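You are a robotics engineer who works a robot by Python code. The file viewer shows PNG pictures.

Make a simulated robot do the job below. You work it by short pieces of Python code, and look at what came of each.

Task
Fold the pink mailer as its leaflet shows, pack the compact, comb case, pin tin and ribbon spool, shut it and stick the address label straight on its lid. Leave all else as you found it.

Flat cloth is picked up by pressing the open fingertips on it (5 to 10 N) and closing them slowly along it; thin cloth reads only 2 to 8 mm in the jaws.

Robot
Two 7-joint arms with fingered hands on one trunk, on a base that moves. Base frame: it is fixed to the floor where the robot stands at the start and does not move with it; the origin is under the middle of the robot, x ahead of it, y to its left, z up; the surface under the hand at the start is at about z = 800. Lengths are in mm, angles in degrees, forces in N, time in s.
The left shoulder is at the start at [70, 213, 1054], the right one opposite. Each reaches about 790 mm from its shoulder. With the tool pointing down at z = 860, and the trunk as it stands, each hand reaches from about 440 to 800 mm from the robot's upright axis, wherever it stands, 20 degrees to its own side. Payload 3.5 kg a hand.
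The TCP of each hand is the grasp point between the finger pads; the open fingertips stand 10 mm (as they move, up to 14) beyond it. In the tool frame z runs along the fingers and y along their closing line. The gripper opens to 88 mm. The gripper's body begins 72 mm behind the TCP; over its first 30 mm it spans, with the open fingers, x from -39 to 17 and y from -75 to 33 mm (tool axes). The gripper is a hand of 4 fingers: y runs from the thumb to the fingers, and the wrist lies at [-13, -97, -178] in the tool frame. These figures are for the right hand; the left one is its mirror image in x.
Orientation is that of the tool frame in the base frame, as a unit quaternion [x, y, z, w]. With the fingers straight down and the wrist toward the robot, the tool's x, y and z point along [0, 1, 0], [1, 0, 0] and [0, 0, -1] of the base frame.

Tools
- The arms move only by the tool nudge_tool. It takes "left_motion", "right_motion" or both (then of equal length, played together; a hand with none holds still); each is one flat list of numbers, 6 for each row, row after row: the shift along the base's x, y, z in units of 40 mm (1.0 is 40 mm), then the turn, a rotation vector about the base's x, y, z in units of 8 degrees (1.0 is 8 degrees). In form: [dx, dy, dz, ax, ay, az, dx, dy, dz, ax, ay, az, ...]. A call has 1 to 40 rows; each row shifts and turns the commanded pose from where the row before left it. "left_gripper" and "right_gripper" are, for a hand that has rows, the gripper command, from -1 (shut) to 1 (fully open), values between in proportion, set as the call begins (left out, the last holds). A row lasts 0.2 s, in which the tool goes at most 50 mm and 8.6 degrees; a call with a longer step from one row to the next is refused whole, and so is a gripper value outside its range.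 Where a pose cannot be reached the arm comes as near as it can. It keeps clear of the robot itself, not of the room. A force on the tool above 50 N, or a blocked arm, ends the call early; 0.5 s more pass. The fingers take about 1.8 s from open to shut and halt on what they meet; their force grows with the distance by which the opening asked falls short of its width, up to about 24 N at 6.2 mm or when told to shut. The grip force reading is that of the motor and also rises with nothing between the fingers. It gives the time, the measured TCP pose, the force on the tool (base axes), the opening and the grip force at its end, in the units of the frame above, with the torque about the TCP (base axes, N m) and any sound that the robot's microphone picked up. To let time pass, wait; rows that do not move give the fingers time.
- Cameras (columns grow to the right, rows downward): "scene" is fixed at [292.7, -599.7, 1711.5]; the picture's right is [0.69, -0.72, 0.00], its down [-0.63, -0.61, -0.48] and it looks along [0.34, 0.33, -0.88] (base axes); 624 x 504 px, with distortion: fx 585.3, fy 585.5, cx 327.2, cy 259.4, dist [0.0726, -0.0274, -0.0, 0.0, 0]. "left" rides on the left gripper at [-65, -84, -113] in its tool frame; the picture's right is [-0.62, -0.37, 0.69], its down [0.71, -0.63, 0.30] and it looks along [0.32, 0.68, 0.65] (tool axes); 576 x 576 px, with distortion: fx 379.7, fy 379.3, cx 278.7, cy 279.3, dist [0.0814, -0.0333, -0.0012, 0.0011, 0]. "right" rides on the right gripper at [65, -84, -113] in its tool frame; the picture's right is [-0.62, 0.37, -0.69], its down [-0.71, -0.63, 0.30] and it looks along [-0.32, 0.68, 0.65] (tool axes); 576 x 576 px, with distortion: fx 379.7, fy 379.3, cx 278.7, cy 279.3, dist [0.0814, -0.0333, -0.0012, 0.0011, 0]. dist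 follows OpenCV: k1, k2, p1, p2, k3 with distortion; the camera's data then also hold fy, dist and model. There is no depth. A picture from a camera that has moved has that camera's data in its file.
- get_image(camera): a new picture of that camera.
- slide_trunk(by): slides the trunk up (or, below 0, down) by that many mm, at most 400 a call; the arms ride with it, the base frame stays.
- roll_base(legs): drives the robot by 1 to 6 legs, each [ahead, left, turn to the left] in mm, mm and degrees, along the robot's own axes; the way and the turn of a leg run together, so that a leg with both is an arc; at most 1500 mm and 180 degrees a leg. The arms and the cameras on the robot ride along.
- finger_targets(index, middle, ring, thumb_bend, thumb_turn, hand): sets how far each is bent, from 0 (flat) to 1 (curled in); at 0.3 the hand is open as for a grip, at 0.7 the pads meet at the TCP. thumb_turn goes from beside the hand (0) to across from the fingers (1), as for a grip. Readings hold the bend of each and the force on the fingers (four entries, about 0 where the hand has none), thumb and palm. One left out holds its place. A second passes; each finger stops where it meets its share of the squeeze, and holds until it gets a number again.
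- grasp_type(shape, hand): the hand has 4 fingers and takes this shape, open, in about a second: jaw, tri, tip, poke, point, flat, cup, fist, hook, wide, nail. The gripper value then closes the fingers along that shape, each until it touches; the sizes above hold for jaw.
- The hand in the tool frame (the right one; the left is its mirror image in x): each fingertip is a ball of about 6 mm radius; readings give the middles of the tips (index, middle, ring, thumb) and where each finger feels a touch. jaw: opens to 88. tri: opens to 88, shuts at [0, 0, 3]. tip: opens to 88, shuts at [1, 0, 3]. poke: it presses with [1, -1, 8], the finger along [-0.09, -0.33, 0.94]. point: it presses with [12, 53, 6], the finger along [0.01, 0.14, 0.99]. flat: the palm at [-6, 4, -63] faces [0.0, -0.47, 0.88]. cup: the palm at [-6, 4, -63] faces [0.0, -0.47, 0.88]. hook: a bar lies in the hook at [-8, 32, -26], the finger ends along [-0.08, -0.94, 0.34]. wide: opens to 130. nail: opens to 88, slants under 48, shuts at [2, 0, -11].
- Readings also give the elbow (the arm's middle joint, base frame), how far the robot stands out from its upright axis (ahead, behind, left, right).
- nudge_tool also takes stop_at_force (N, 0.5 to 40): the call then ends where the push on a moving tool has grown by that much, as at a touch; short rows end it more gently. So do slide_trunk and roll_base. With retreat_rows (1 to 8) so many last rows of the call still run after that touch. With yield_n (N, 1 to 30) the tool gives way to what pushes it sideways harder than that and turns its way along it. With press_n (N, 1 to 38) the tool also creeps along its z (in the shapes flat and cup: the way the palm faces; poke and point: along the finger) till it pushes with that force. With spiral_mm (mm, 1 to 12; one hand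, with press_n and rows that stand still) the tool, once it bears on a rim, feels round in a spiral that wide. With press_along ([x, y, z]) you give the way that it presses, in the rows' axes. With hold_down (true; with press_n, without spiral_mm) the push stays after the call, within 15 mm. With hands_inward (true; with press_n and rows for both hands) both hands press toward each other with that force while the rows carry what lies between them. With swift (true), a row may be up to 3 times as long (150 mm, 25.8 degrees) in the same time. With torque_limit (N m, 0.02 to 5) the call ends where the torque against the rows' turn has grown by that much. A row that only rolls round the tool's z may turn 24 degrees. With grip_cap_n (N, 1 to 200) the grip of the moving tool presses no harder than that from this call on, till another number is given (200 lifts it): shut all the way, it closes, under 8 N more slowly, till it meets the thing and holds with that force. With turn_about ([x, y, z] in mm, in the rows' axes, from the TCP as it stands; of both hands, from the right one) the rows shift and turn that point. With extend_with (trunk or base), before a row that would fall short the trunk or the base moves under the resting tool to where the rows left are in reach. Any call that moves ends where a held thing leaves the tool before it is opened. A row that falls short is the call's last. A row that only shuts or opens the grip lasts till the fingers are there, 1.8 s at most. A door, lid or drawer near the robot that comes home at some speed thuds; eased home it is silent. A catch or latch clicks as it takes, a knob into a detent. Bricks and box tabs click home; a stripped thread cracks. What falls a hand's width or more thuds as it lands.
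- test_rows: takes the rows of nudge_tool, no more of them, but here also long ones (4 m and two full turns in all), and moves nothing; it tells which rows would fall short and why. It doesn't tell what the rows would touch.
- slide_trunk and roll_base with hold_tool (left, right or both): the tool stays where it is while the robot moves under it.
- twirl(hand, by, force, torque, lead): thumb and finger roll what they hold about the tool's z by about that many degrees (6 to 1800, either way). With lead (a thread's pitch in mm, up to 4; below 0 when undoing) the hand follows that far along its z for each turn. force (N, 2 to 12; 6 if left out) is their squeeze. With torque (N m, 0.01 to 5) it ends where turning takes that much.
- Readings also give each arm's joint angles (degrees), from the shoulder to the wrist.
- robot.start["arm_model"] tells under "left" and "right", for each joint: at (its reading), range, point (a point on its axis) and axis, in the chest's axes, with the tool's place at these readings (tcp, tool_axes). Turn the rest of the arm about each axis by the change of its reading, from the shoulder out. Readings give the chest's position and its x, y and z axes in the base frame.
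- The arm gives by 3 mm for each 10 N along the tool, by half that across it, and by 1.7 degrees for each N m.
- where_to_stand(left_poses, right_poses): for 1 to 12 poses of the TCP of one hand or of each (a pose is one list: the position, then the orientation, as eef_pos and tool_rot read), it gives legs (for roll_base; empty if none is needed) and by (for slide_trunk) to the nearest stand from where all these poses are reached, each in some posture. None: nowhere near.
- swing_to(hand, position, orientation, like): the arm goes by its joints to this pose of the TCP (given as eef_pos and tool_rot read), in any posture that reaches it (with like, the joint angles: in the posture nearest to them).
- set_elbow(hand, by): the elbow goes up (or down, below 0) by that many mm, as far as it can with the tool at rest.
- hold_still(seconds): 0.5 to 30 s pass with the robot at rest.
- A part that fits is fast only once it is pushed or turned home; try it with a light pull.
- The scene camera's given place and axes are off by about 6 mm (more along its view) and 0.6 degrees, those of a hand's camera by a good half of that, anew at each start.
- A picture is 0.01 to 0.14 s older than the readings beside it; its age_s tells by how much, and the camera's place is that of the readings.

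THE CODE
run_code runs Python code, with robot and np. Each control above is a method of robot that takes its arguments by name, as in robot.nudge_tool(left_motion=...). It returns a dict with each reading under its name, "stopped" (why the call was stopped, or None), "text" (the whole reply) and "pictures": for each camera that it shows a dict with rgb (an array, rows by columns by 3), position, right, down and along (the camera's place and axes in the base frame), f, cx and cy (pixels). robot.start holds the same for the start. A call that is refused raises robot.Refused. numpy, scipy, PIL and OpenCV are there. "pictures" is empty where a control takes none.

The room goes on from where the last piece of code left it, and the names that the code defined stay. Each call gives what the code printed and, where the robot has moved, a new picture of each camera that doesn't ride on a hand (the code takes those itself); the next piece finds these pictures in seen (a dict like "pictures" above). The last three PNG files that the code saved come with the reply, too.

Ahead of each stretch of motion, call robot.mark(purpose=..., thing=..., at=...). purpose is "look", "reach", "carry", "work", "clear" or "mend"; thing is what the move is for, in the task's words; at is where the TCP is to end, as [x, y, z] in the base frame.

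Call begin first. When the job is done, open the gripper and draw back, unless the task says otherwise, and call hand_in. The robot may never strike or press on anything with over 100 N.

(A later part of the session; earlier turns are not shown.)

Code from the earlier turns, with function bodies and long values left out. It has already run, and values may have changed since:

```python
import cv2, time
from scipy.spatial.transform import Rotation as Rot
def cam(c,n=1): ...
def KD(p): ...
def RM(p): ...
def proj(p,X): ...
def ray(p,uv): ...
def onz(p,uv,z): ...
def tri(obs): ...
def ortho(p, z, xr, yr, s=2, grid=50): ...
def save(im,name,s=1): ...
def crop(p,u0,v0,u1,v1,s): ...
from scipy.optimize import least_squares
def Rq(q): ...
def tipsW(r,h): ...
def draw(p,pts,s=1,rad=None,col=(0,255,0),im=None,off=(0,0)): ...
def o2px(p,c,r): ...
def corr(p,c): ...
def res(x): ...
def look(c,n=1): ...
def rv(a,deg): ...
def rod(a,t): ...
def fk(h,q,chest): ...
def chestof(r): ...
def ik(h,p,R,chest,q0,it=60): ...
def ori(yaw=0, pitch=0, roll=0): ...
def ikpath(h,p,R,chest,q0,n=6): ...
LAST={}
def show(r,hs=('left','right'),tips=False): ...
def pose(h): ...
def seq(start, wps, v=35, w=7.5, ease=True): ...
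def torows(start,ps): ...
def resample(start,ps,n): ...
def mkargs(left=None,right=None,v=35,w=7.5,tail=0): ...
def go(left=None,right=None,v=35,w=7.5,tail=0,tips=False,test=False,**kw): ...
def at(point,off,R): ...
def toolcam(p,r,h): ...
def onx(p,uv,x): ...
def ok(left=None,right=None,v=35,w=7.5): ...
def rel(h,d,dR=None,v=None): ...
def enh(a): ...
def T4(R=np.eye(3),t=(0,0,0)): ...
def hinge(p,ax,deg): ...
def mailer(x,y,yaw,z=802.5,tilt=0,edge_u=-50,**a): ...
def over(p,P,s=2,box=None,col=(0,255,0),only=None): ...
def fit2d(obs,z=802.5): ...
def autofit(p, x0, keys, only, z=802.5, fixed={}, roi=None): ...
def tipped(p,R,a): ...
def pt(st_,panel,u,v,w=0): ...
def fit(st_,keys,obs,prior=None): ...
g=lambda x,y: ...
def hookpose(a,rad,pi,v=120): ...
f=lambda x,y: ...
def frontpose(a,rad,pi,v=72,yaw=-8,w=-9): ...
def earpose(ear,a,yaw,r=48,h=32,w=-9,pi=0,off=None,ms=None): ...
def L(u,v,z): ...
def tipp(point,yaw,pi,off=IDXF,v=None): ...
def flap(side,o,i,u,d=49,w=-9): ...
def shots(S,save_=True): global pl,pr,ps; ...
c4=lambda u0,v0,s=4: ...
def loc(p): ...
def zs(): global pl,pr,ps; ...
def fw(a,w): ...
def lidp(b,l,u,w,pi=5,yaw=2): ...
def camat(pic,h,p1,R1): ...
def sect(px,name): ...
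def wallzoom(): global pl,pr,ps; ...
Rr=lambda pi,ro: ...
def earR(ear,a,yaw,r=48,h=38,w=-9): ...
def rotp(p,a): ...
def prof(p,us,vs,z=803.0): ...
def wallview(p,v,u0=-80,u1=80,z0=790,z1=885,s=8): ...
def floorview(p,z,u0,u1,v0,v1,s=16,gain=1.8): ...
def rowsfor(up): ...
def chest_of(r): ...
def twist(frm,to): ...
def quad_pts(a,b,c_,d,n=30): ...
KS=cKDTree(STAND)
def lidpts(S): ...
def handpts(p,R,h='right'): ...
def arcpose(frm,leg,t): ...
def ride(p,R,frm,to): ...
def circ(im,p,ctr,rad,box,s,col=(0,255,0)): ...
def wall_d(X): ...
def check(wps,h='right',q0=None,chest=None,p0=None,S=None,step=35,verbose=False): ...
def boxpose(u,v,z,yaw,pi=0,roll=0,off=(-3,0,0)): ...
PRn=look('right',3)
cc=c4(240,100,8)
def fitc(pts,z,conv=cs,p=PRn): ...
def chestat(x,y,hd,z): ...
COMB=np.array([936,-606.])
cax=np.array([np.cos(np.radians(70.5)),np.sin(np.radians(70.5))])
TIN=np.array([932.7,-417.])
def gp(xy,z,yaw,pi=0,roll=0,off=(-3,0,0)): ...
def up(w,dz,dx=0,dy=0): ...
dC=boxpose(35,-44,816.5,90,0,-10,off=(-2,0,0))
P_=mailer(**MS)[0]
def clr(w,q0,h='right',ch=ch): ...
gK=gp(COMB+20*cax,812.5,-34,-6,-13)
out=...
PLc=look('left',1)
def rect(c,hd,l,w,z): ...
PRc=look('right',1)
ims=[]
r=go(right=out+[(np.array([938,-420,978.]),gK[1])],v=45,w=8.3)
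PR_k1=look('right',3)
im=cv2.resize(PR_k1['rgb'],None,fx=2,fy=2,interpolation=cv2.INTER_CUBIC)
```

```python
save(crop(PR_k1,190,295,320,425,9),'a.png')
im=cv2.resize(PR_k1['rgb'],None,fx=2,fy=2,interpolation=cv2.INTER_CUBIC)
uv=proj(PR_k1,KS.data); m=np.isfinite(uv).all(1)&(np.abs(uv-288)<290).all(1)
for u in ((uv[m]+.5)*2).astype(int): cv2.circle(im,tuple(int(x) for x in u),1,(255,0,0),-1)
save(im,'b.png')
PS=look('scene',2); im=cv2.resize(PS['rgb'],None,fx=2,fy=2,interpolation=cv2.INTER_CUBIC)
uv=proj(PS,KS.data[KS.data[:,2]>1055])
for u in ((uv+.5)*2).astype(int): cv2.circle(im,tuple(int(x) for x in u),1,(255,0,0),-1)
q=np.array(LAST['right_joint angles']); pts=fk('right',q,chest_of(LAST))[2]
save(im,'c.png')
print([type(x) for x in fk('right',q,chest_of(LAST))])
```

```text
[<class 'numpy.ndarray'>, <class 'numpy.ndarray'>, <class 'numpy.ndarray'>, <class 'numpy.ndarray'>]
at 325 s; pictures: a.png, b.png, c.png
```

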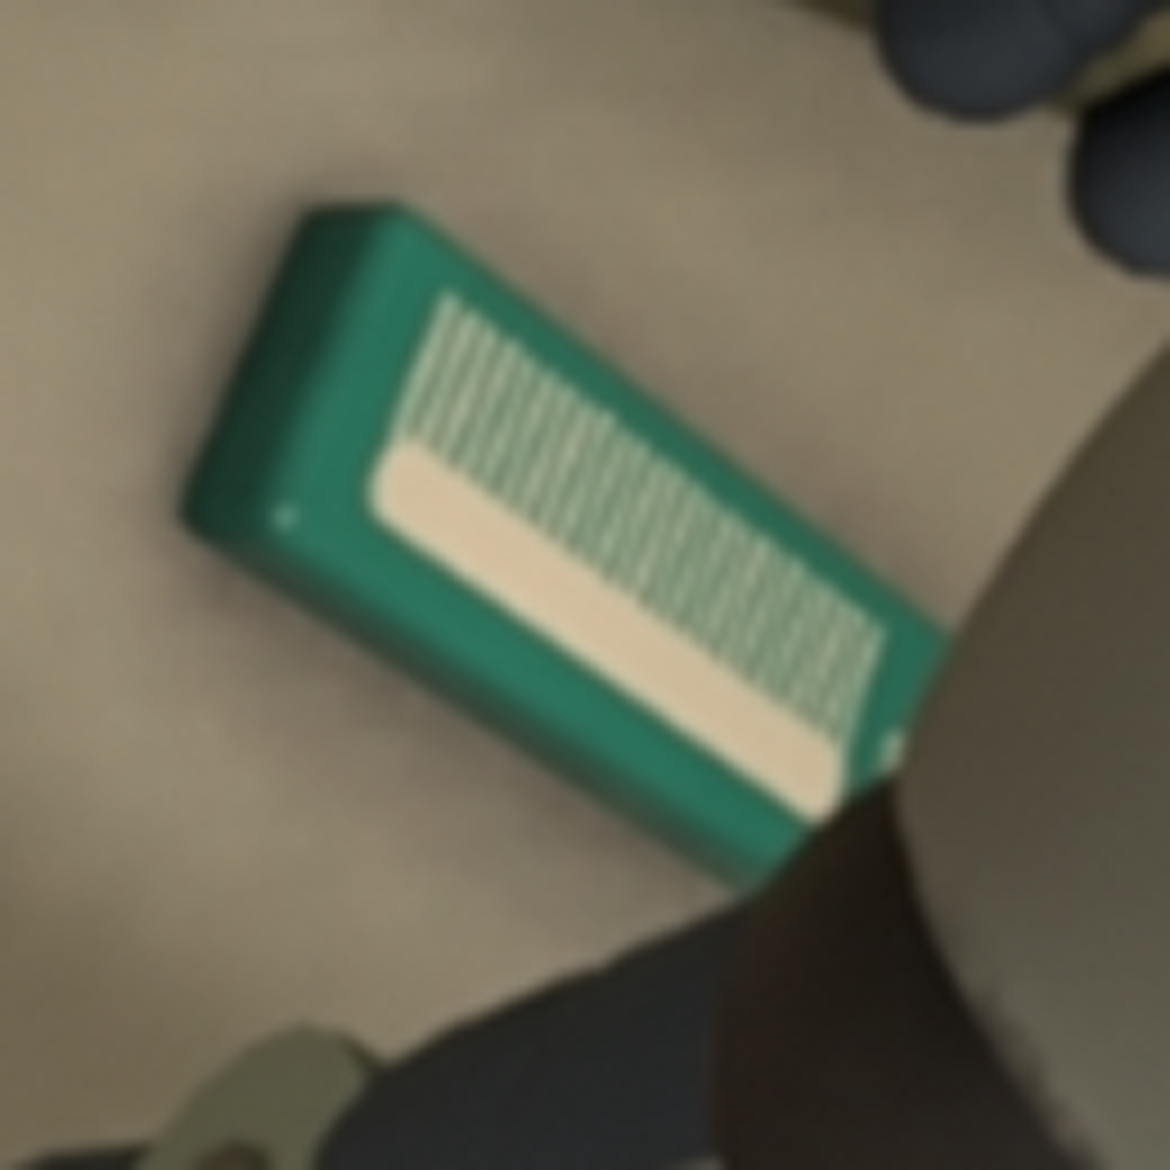

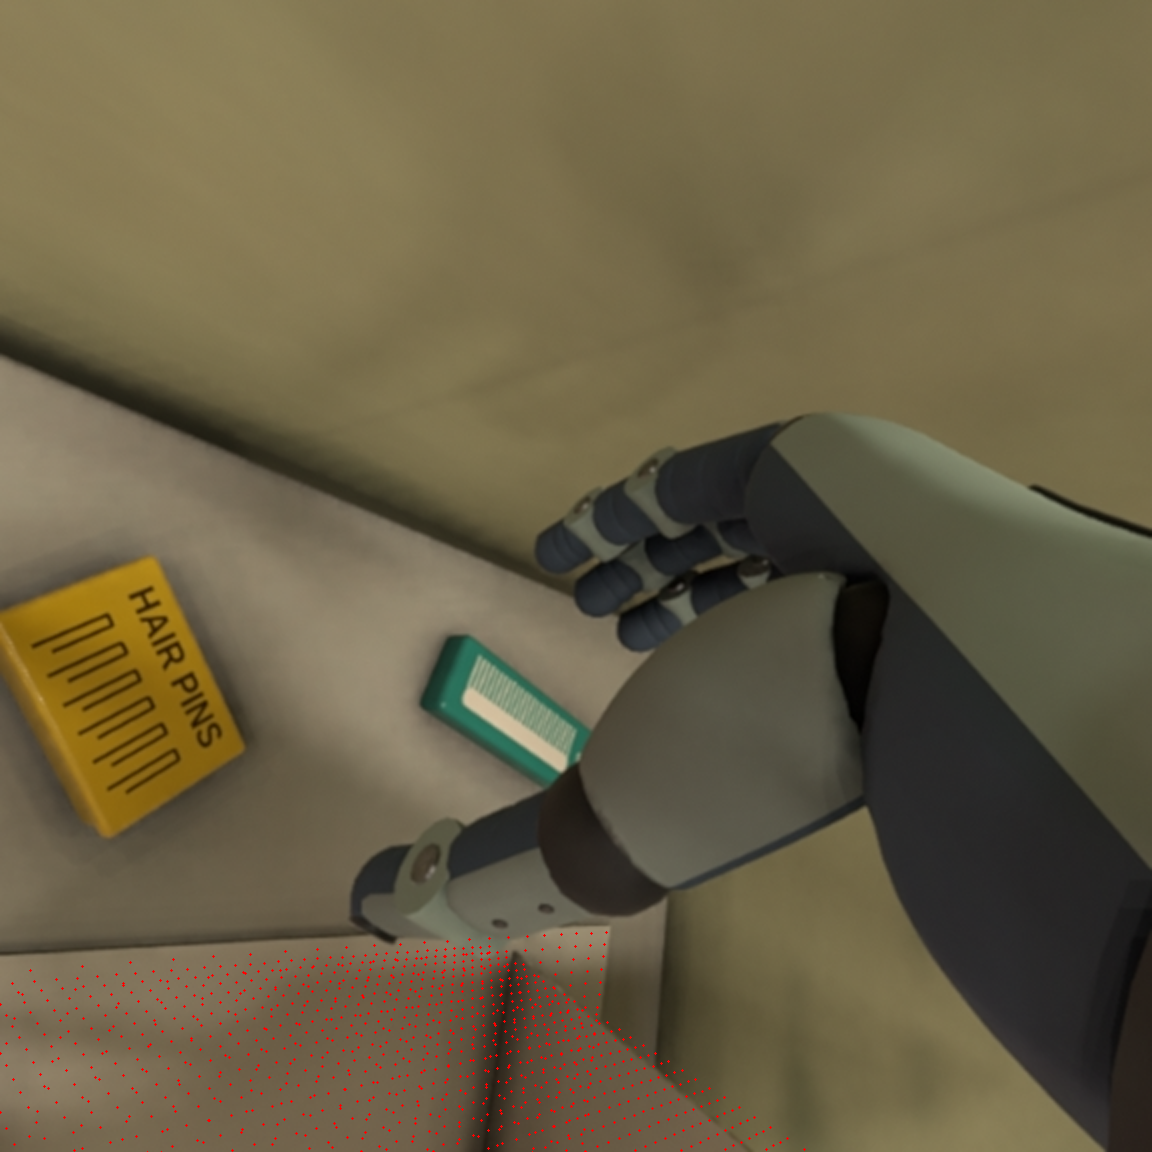

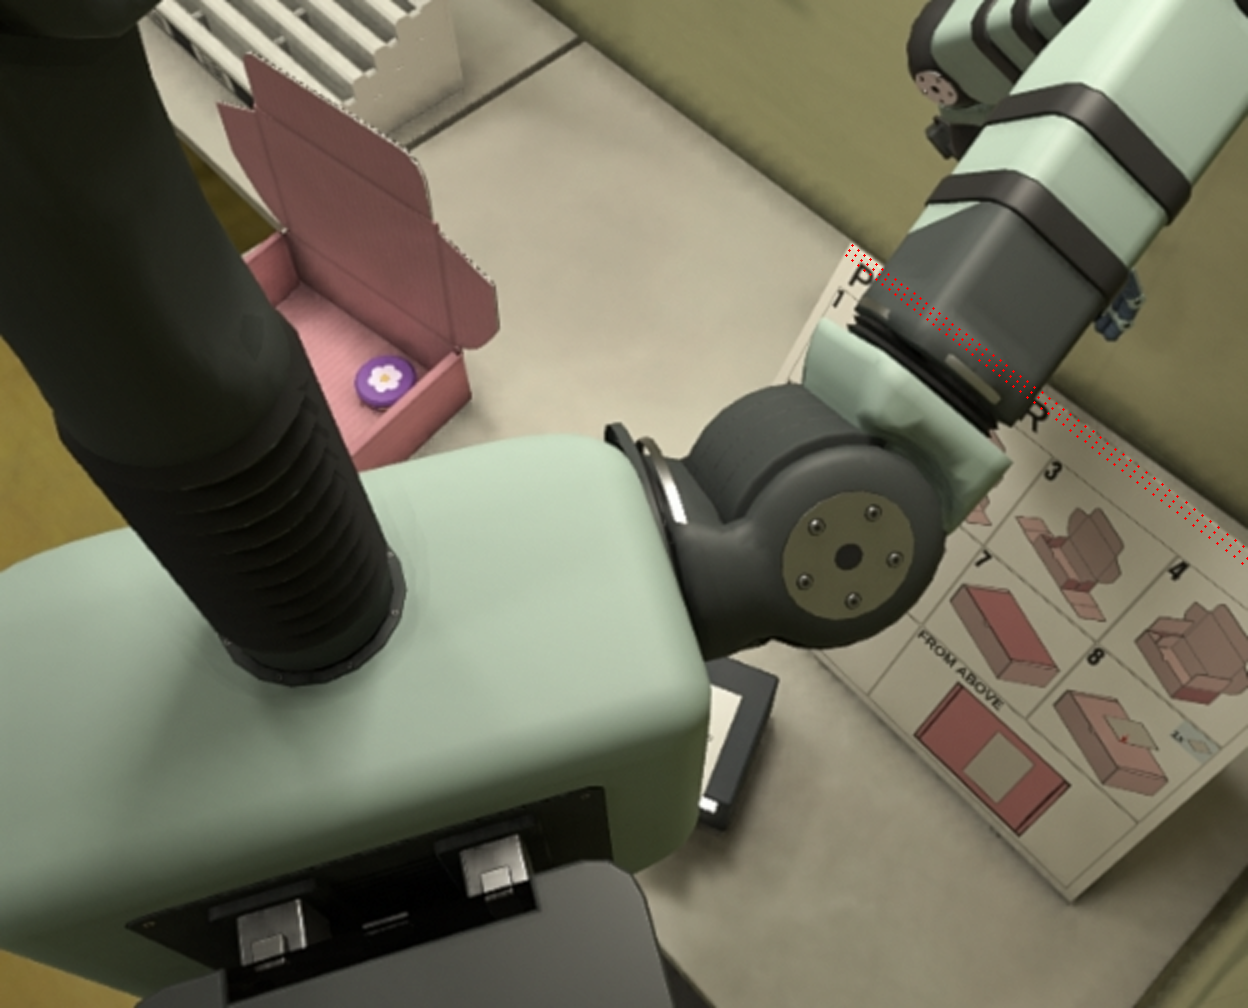

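```python
ck=c4(190,295,9)
for a,b in (((447,292),(808,515)),((885,630),(1070,568)),((822,822),(1110,695)),((368,505),(858,662))):
    X,e=tri([(PR_k1,[ck(*a)]),(PRn,[cc(*b)])]); print(X.round(1),np.round(e,1))
for z in (814,816): print(z,onz(PR_k1,[ck(*q) for q in ((400,205),(275,530),(948,635),(790,850))],z).round(1).tolist())
print('bot',onz(PR_k1,[ck(*q) for q in ((310,207),(180,515),(740,893))],801).round(1).tolist())
print('tin',onz(PR_k1,[g(*q) for q in ((153,558),(244,748),(113,836),(0,613))],818).round(1).tolist())
```

```text
[ 967.9 -574.8  812.3] [0.4 0.4]
[ 938.4 -659.3  811.7] [0.1 0.1]
[ 915.  -651.9  810.5] [0.2 0.2]
[ 944.  -568.1  811.4] [0.2 0.2]
814 [[975.3, -564.4, 814.0], [939.8, -553.1, 814.0], [938.7, -669.4, 814.0], [911.5, -641.9, 814.0]]
816 [[974.9, -562.5, 816.0], [939.7, -551.3, 816.0], [938.7, -666.7, 816.0], [911.6, -639.4, 816.0]]
bot [[975.0, -563.4, 801.0], [940.5, -551.5, 801.0], [905.3, -649.1, 801.0]]
tin [[974.8, -415.0, 818.0], [916.6, -459.6, 818.0], [888.4, -423.5, 818.0], [949.3, -379.3, 818.0]]
at 325 s; pictures: none, as the robot has not moved
```

```python
COMB=np.array([936,-621.]); cax=np.array([np.cos(np.radians(70.8)),np.sin(np.radians(70.8))]); TIN=np.array([932.3,-419.4])
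def swivel(h,w,ch,q,n=14,step=4):
    # walk the null space both ways
    out=[]
    for sg in (-1,1):
        qq=q.copy(); prev=None
        for k in range(n):
            pp,RR,pts,axs=fk(h,qq,ch); J=np.vstack([np.cross(axs,pp-pts).T,200*axs.T]); nv=np.linalg.svd(J)[2][-1]
            if prev is None: nv=nv*np.sign(nv[2] if abs(nv[2])>.1 else nv[1])*sg
            elif nv@prev<0: nv=-nv
            prev=nv; qq,ep,er,pts=ik(h,w[0],w[1],ch,qq+nv*step*2)
            if ep>1: break
            out.append((qq.copy(),pts))
    return out
def armclr(pts):
    A=np.vstack([np.linspace(pts[1],pts[3],10),np.linspace(pts[3],pts[5],12)]); ra=np.r_[np.full(10,58.),np.linspace(58,44,12)]
    return (KS.query(A)[0]-ra).min()
qn=np.array(LAST['right_joint angles'])
for ch_,nm in ((chest_of(LAST),'now'),(chestat(313.8,-429.2,60.3,1274),'up28'),(chestat(345,-429.2,60.3,1246),'fwd31')):
  for yaw,pi_,ro,d in ((-30,0,-10,30),(-40,0,-10,30),(-50,0,-10,30),(-40,-2,-14,30),(-45,0,-16,35)):
    w=gp(COMB+d*cax,811,yaw,pi_,ro); q1,_,_,_=ikpath('right',*up(w,135,-3,25),ch_,qn); c,q=clr(w,q1,ch=ch_)
    sw=swivel('right',w,ch_,q); best=max(sw,key=lambda s:armclr(s[1]))
    print(nm,yaw,pi_,ro,d,c,'elbow',fk('right',q,ch_)[2][3].round(),'best',round(armclr(best[1])),best[1][3].round())
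```

```text
now -30 0 -10 30 [ 20.   0.  25. 109.] elbow [ 803. -599. 1249.] best 9 [ 828. -500. 1272.]
now -40 0 -10 30 [32.  4. 27. 97.] elbow [ 800. -603. 1228.] best 16 [ 829. -500. 1267.]
now -50 0 -10 30 [45. 20. 30. 83.] elbow [ 820. -554. 1242.] best 23 [ 830. -493. 1260.]
now -40 -2 -14 30 [44. 17. 25. 84.] elbow [ 814. -573. 1238.] best 23 [ 829. -497. 1263.]
now -45 0 -16 35 [51. 25. 25. 76.] elbow [ 828. -511. 1246.] best 26 [ 830. -481. 1253.]
up28 -30 0 -10 30 [ 20.  -2.  25. 109.] elbow [ 797. -606. 1246.] best -1 [ 799. -603. 1247.]
up28 -40 0 -10 30 [32. -5. 27. 97.] elbow [ 782. -622. 1210.] best 3 [ 796. -604. 1227.]
up28 -50 0 -10 30 [45. 22. 30. 83.] elbow [ 827. -520. 1255.] best 24 [ 831. -477. 1262.]
up28 -40 -2 -14 30 [44. 22. 25. 84.] elbow [ 824. -532. 1256.] best 24 [ 831. -489. 1265.]
up28 -45 0 -16 35 [51. 26. 25. 76.] elbow [ 830. -489. 1252.] best 26 [ 830. -475. 1254.]
fwd31 -30 0 -10 30 [ 20.  12.  25. 109.] elbow [ 836. -594. 1257.] best 17 [ 860. -491. 1275.]
fwd31 -40 0 -10 30 [32. 17. 27. 97.] elbow [ 835. -596. 1241.] best 26 [ 861. -494. 1271.]
fwd31 -50 0 -10 30 [45. 20. 30. 83.] elbow [ 827. -608. 1213.] best 23 [ 831. -601. 1220.]
fwd31 -40 -2 -14 30 [44. 24. 25. 84.] elbow [ 833. -599. 1229.] best 35 [ 861. -482. 1270.]
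fwd31 -45 0 -16 35 [51. 36. 25. 76.] elbow [ 856. -533. 1246.] best 38 [ 862. -483. 1260.]
at 325 s; pictures: none, as the robot has not moved
```

```python
gK=gp(COMB+28*cax,811,-43,0,-13,off=(-4,0,0))
wps=[up(gK,140,-4,30),up(gK,62)]
check(wps+[gK])
if ok(right=wps):
    r=go(right=wps,v=35); print(r['right_elbow'])
    check([gK])
    PR_k2=look('right',2); im=cv2.resize(PR_k2['rgb'],None,fx=2,fy=2,interpolation=cv2.INTER_CUBIC)
    for z in (801,812): cv2.polylines(im,[((proj(PR_k2,rect(COMB,70.8,133,37,z))+.5)*2).round().astype(np.int32)],True,(255,0,0),1)
    save(im,'r.png')
```

```text
0 [ 944. -562.  950.] stand hand/arm [59. 61.] lid hand/arm [353. 371.] wall 32.0 ikerr 0 q [159.  59. -31. 108.  61.  11.  31.] elbow [ 797. -541. 1365.]
1 [ 948. -592.  872.] stand hand/arm [43. 35.] lid hand/arm [433. 424.] wall 27.0 ikerr 0 q [147.  72. -26.  98.  57.  20.  26.] elbow [ 813. -560. 1299.]
2 [ 948. -592.  810.] stand hand/arm [41. 18.] lid hand/arm [442. 424.] wall 27.0 ikerr 0 q [111.  77.   6.  88.  53.  22.  25.] elbow [ 821. -550. 1245.]
t 327.8 stopped: None
left [ 272.    29.  1063.4] yaw/pitch/roll [ 5.4 -0.3 -0.2] F [1.2, -0.2, 0.9] M [-0.01, 0.02, 0.01] w 35.6 ff [0.1, 0.0, 0.0, 0.0, 0.0, 0.0] q [169.  81.  19. 131.  52. -16. -92.]
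right [ 946.9 -588.8  869.9] yaw/pitch/roll [-42.7   0.1 -13. ] F [0.2, 0.3, -0.2] M [0.01, -0.01, -0.03] w 70.0 ff [0.0, 0.0, 0.0, 0.1, 0.1, 0.0] q [139.  66. -25. 100.  50.  17.  30.]
   right joints allow a turn about the tool's z of : [80.0, -150.0]
   stops so far : 1, the hardest at 51 N
[818.5, -534.2, 1310.7]
0 [ 948. -592.  810.] stand hand/arm [41. 19.] lid hand/arm [441. 424.] wall 27.0 ikerr 0 q [111.  73.   2.  89.  50.  20.  28.] elbow [ 824. -536. 1250.]
at 328 s; pictures: scene, r.png
```

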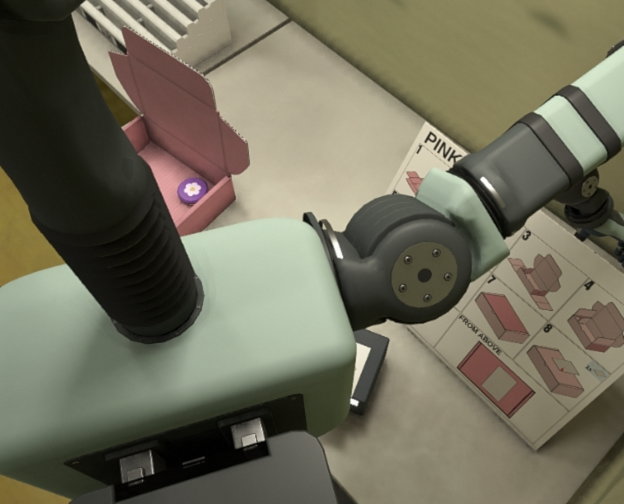

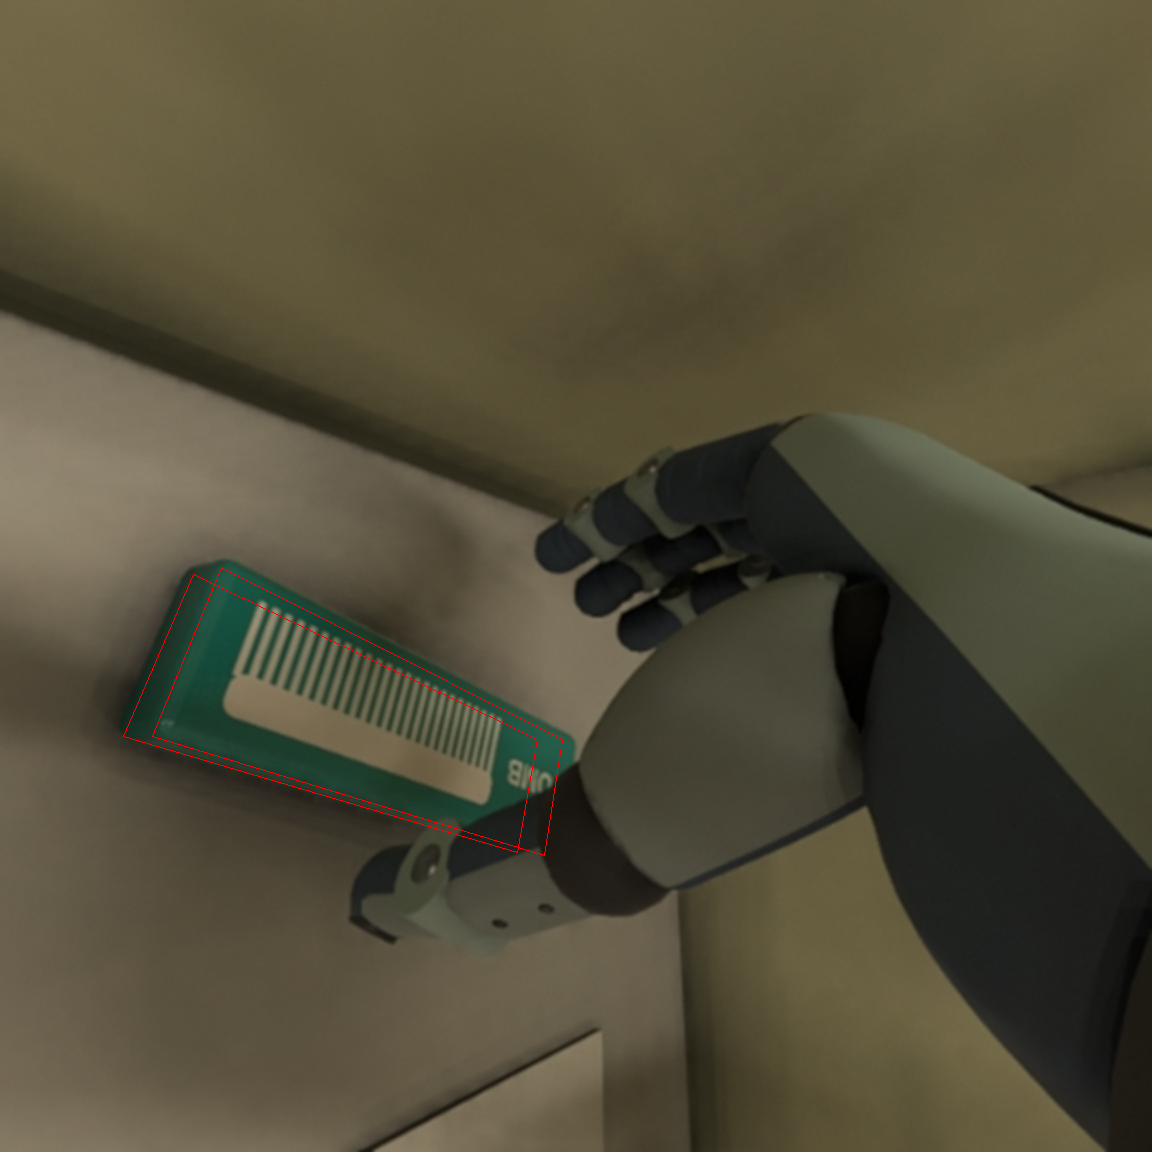

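```python
gK=(np.array([948.5,-592.5,811.3]),gK[1])
r=go(right=[up(gK,14)+(26,),gK+(10,)],tail=1,tips=True); print(r['right_elbow'],r.get('right_touch'))
PR_k3=look('right',2); save(PR_k3['rgb'],'r.png',2)
```

```text
t 329.0 stopped: None
left [ 272.1   29.1 1063.4] yaw/pitch/roll [ 5.4 -0.3 -0.2] F [1.0, 0.9, 0.6] M [0.01, -0.01, -0.01] w 35.6 ff [0.0, 0.0, 0.0, 0.0, 0.1, 0.0] q [169.  81.  19. 131.  52. -16. -92.]
   bend [0.54, 0.54, 0.54, 0.53, 1.0] tips [[-5.1, 24.0, 4.8], [8.4, 22.9, 3.4], [22.8, 24.5, 0.2], [0.5, -24.8, 1.9]] 
   W [[296.5, 26.3, 1058.5], [294.1, 39.6, 1059.9], [294.3, 54.1, 1063.0], [247.4, 27.2, 1061.6]]
right [ 950.4 -595.1  811.7] yaw/pitch/roll [-43.3  -0.1 -13.1] F [-0.3, 0.1, -0.1] M [-0.02, -0.02, 0.0] w 70.0 ff [0.0, 0.0, 0.1, 0.1, 0.0, 0.0] q [113.  72.  -2.  89.  48.  19.  28.]
   bend [0.38, 0.38, 0.39, 0.38, 0.98] tips [[4.7, 40.6, 3.3], [-10.5, 40.8, 2.2], [-22.7, 40.8, 1.3], [-0.2, -42.2, 2.3]] 
   W [[982.6, -620.1, 807.3], [972.7, -630.9, 811.8], [964.7, -639.4, 815.5], [919.2, -566.7, 809.6]]
   right joints allow a turn about the tool's z of : [100.0, -130.0]
   stops so far : 1, the hardest at 51 N
[824.3, -532.7, 1254.7] None
at 329 s; pictures: scene, r.png
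```

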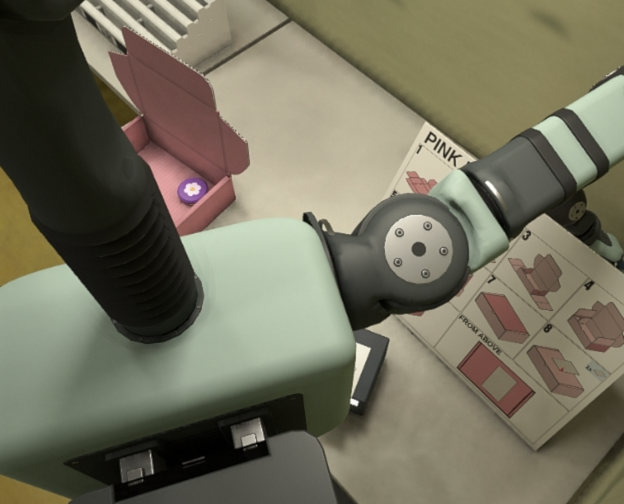

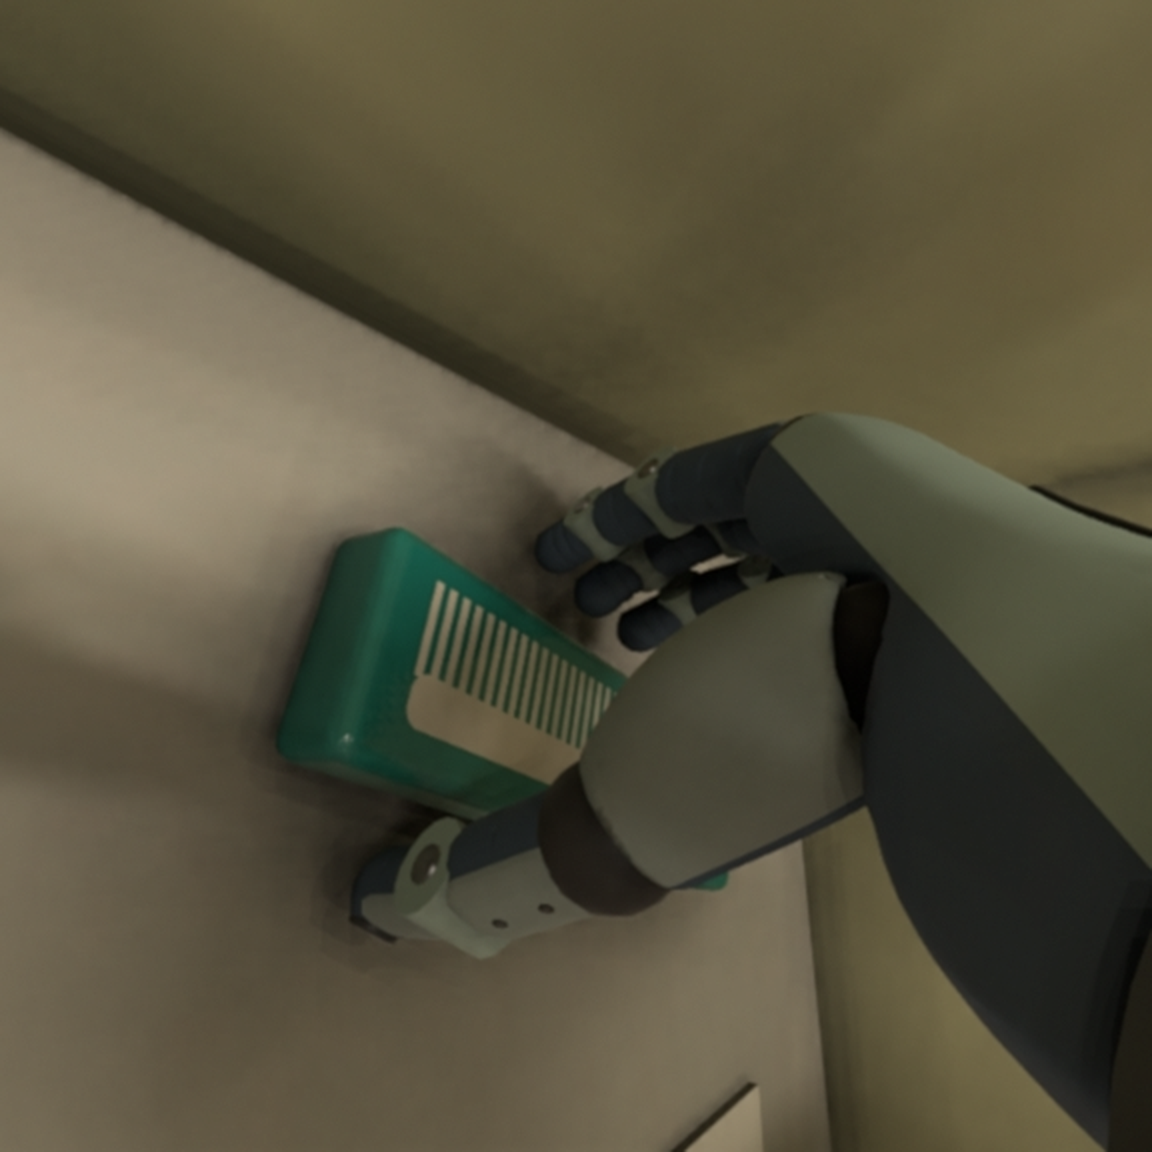

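```python
r=robot.nudge_tool(right_motion=[-0.03,0.03,-0.03,0,0,0]+[0]*6*6,right_gripper=-1,grip_cap_n=18); show(r,('right',),tips=True)
print(r['right_grip_force'])
PR_k3=look('right',2); save(PR_k3['rgb'],'r.png',2)
```

```text
t 330.9 stopped: None
right [ 948.5 -592.8  812. ] yaw/pitch/roll [-43.3  -0.1 -13.1] F [0.3, -0.2, 1.3] M [-0.04, 0.0, -0.01] w 39.1 ff [2.0, 0.0, 0.1, 0.0, 0.9, 0.0] q [112.  72.  -2.  89.  48.  19.  29.]
   bend [0.59, 0.53, 0.54, 0.48, 1.0] tips [[4.3, 19.0, 4.3], [-9.8, 23.9, 3.9], [-22.9, 24.2, 0.3], [0.3, -32.6, 3.2]] 
   W [[964.5, -603.5, 806.8], [958.7, -616.8, 810.4], [950.8, -625.7, 816.8], [924.5, -570.8, 808.9]]
   left_mean force : [0.03, 0.03, 0.1]
   right_mean force : [0.13, -0.08, 0.27]
   right_touch : [[7.0, 15.6, 6.2], None, None, [1.5, -26.9, 2.3]]
   right joints allow a turn about the tool's z of : [100.0, -130.0]
   stops so far : 1, the hardest at 51 N
10.3
at 331 s; pictures: scene, r.png
```

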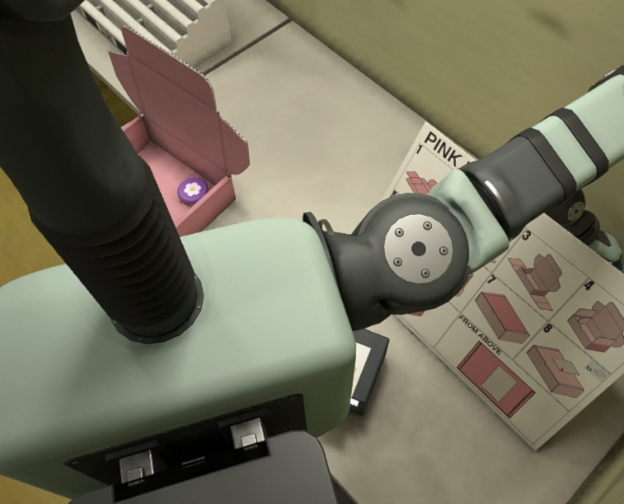

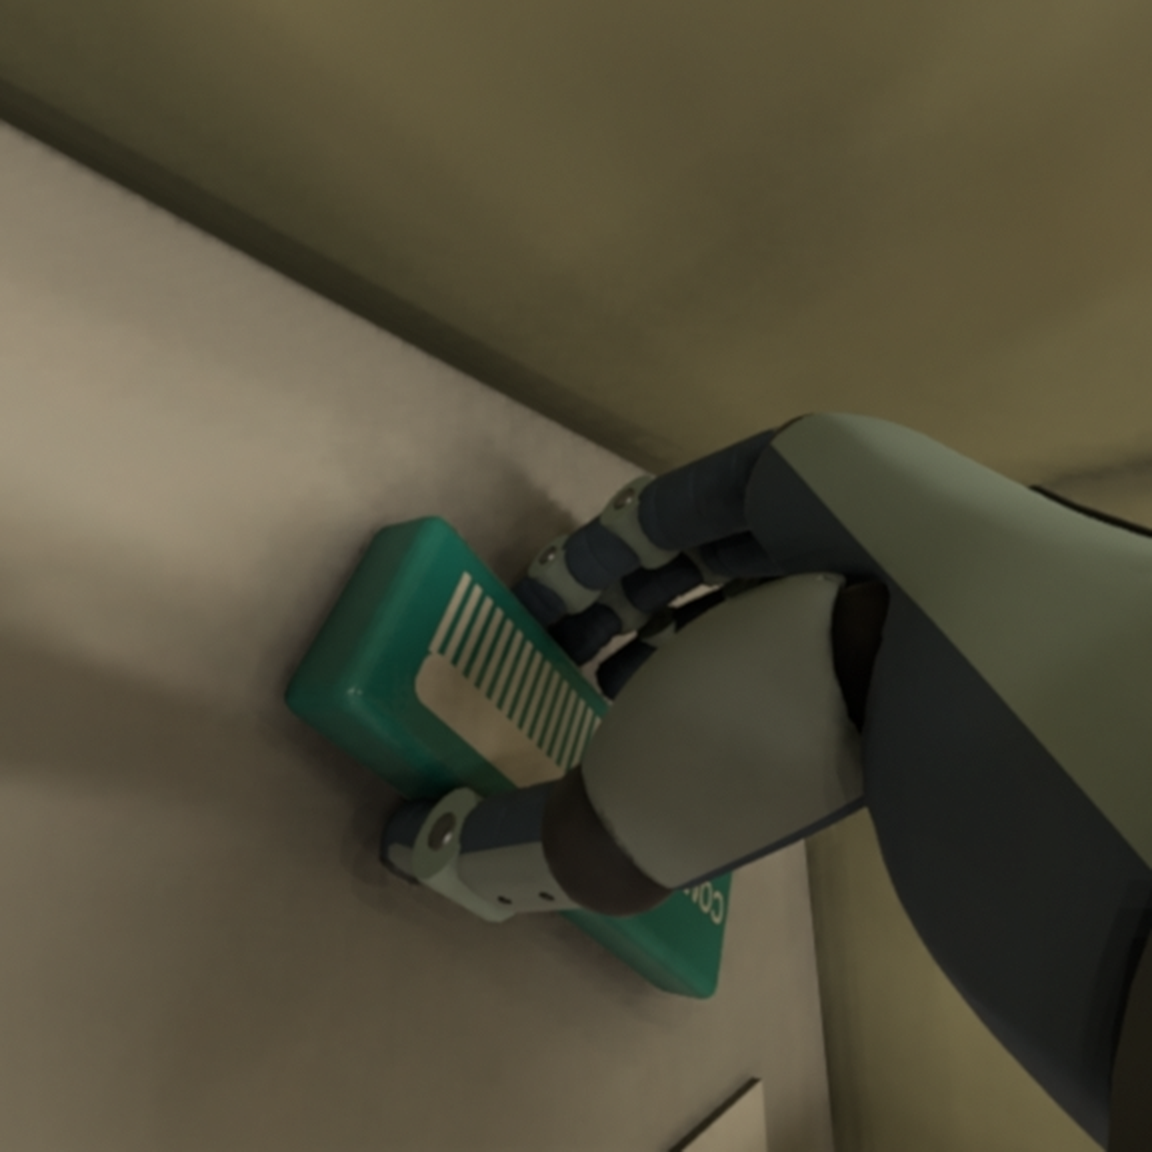

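```python
dK=boxpose(-14,28,815,0,0,-13,off=(0,0,0))
robot.mark(purpose='carry',thing='comb case',at=dK[0].round().tolist())
r=robot.nudge_tool(right_motion=[0]*12+[0,0,0.15,0,0,0, 0,0,0.25,0,0,0, 0,0,0.25,0,0,0]); show(r,('right',),tips=True)
print(r['right_grip_force'])
PR_k4=look('right',2); save(PR_k4['rgb'],'r.png',2)
```

```text
t 332.3 stopped: None
right [ 949.5 -593.4  837.6] yaw/pitch/roll [-43.2  -0.2 -13.2] F [-0.7, -0.2, -0.3] M [-0.02, 0.0, 0.02] w 30.4 ff [11.2, 5.1, 1.7, 0.0, 18.0, 0.0] q [129.  72. -14.  94.  51.  19.  28.]
   bend [0.59, 0.57, 0.55, 0.55, 1.0] tips [[5.9, 18.7, 3.7], [-9.0, 20.8, 3.5], [-24.0, 23.2, 0.4], [0.4, -27.7, 3.4]] 
   W [[966.5, -602.6, 832.6], [958.1, -614.6, 836.2], [950.3, -626.4, 842.6], [929.1, -574.7, 834.3]]
   right_touch : [[6.6, 15.0, 4.2], [-10.2, 16.8, 3.6], [-24.0, 17.8, -0.3], [1.6, -24.7, 2.9]]
   right joints allow a turn about the tool's z of : [70.0, -140.0]
   stops so far : 1, the hardest at 51 N
17.9
at 332 s; pictures: scene, r.png
```

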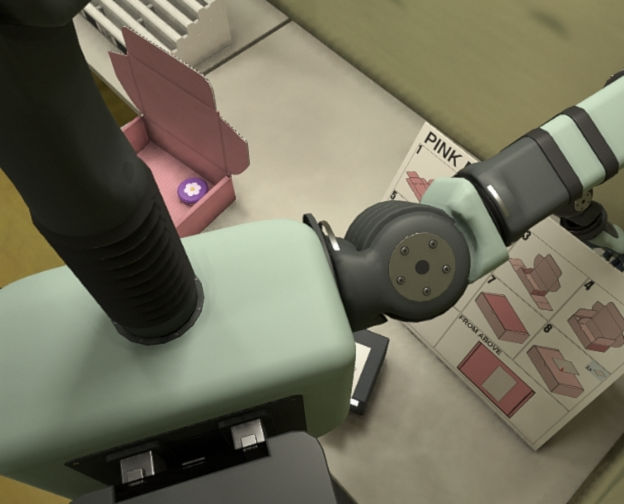

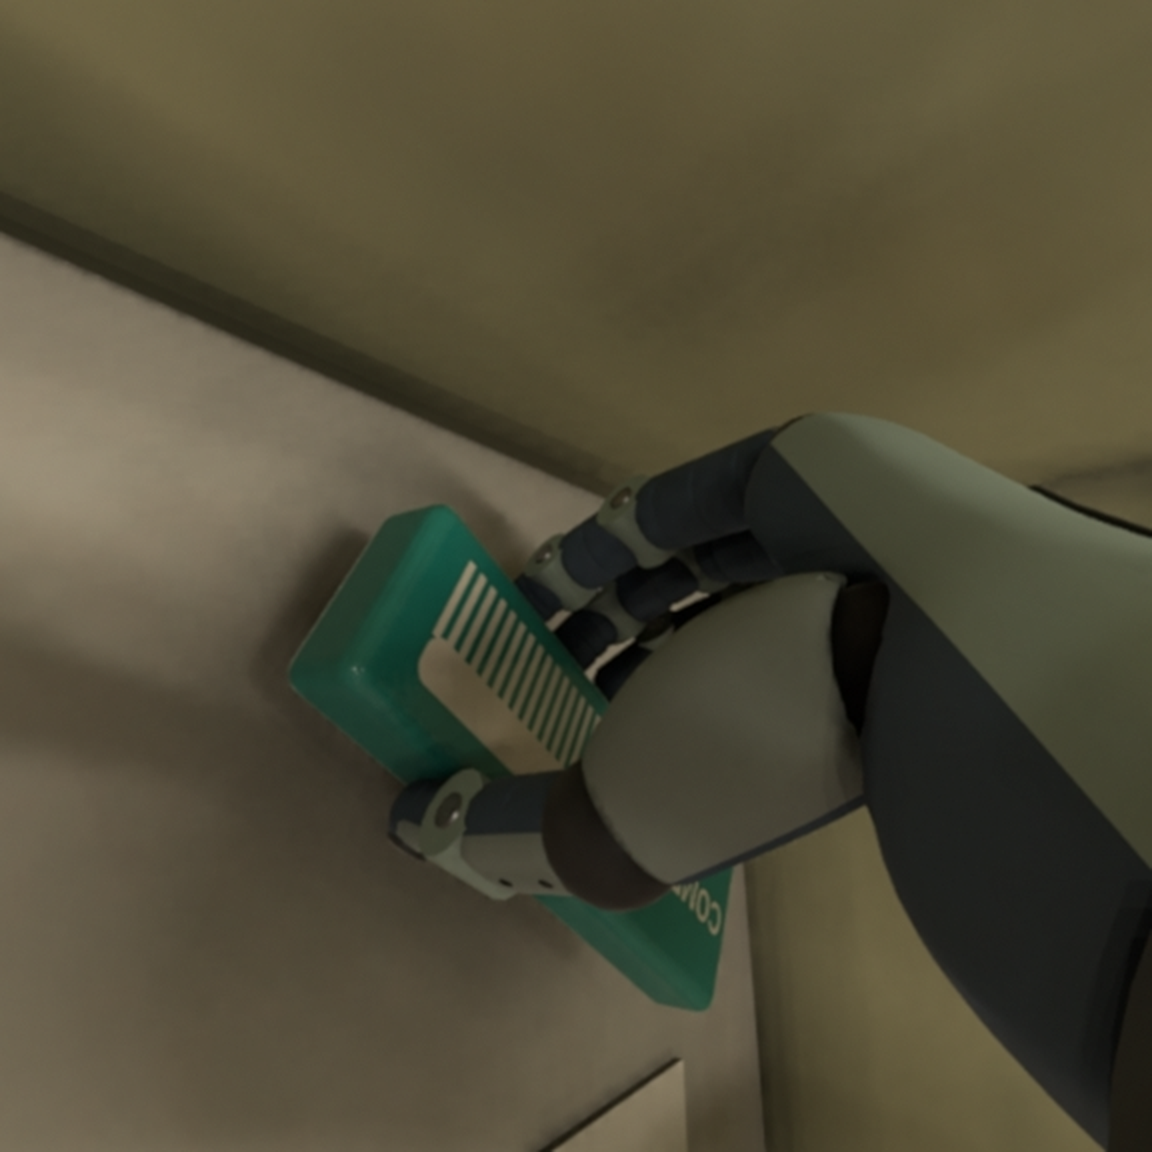

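```python
def fitbox(pic,obs,dims,x0,conv=g):
    def pts(x,sg): 
        R=Rot.from_euler('ZYX',x[3:],degrees=True).as_matrix(); return x[:3]+(np.array(sg)*np.array(dims)/2)@R.T
    def rs(x): return np.r_[(proj(pic,pts(x,[o[0] for o in obs]))-np.array([conv(*o[1]) for o in obs])).ravel(),(x[:3]-x0[:3])/6,(x[3:]-x0[3:])/6]
    so=least_squares(rs,x0); return so.x,so.fun
# calibrate the effective dims on the table picture first
obs3=[((1,-1,1),(400,529)),((1,-1,-1),(343,542)),((1,1,-1),(278,750)),((1,1,1),(342,752))]
for a in obs3: print(onz(PR_k3,[g(*a[1])],812 if a[0][2]>0 else 801.5).round(1))
print(onz(PR_k2,[g(*q) for q in ((230,561),(575,742),(160,738))],812).round(1))
obs=[((1,1,1),(350,680)),((1,-1,1),(445,506)),((-1,1,1),(708,1008)),((1,1,-1),(290,680)),((1,-1,-1),(390,518)),((-1,1,-1),(662,1002))]
x,res=fitbox(PR_k4,obs,(136,37,10.5),np.array([928,-615,832.5,53,0,0.])); print(x.round(1),res.round(1))
Rk=Rot.from_euler('ZYX',x[3:],degrees=True).as_matrix(); p0,R0=pose('right')
K_off=R0.T@(x[:3]-p0); K_R=R0.T@Rk; print(K_off.round(1))
def boxedges(c,R,dims):
    S=np.array([[a,b,c_] for a in(1,-1) for b in (1,-1) for c_ in (1,-1)]); V=c+(S*np.array(dims)/2)@R.T
    return V,[(i,j) for i in range(8) for j in range(i) if np.abs(S[i]-S[j]).sum()==2]
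im=cv2.resize(PR_k4['rgb'],None,fx=2,fy=2,interpolation=cv2.INTER_CUBIC); V,E=boxedges(x[:3],Rk,(138,39,13)); uv=((proj(PR_k4,V)+.5)*2).round().astype(int)
for i,j in E: cv2.line(im,tuple(map(int,uv[i])),tuple(map(int,uv[j])),(255,0,0),1)
save(im,'r.png')
```

```text
[[ 976.6 -562.4  812. ]]
[[ 975.4 -559.   801.5]]
[[ 941.2 -547.4  801.5]]
[[ 940.6 -550.9  812. ]]
[[ 977.  -566.2  812. ]
 [ 930.2 -697.4  812. ]
 [ 939.8 -553.7  812. ]]
[ 926.9 -615.4  836.6   54.9   -1.1    3.1] [-2.1 -0.7 -3.3 -1.  -1.8  0.5  3.4  2.3  2.3 -1.3  1.2  0.2 -0.2 -0.1  0.7  0.3 -0.2  0.5]
[-30.5  -1.4   8.2]
at 332 s; pictures: r.png
```

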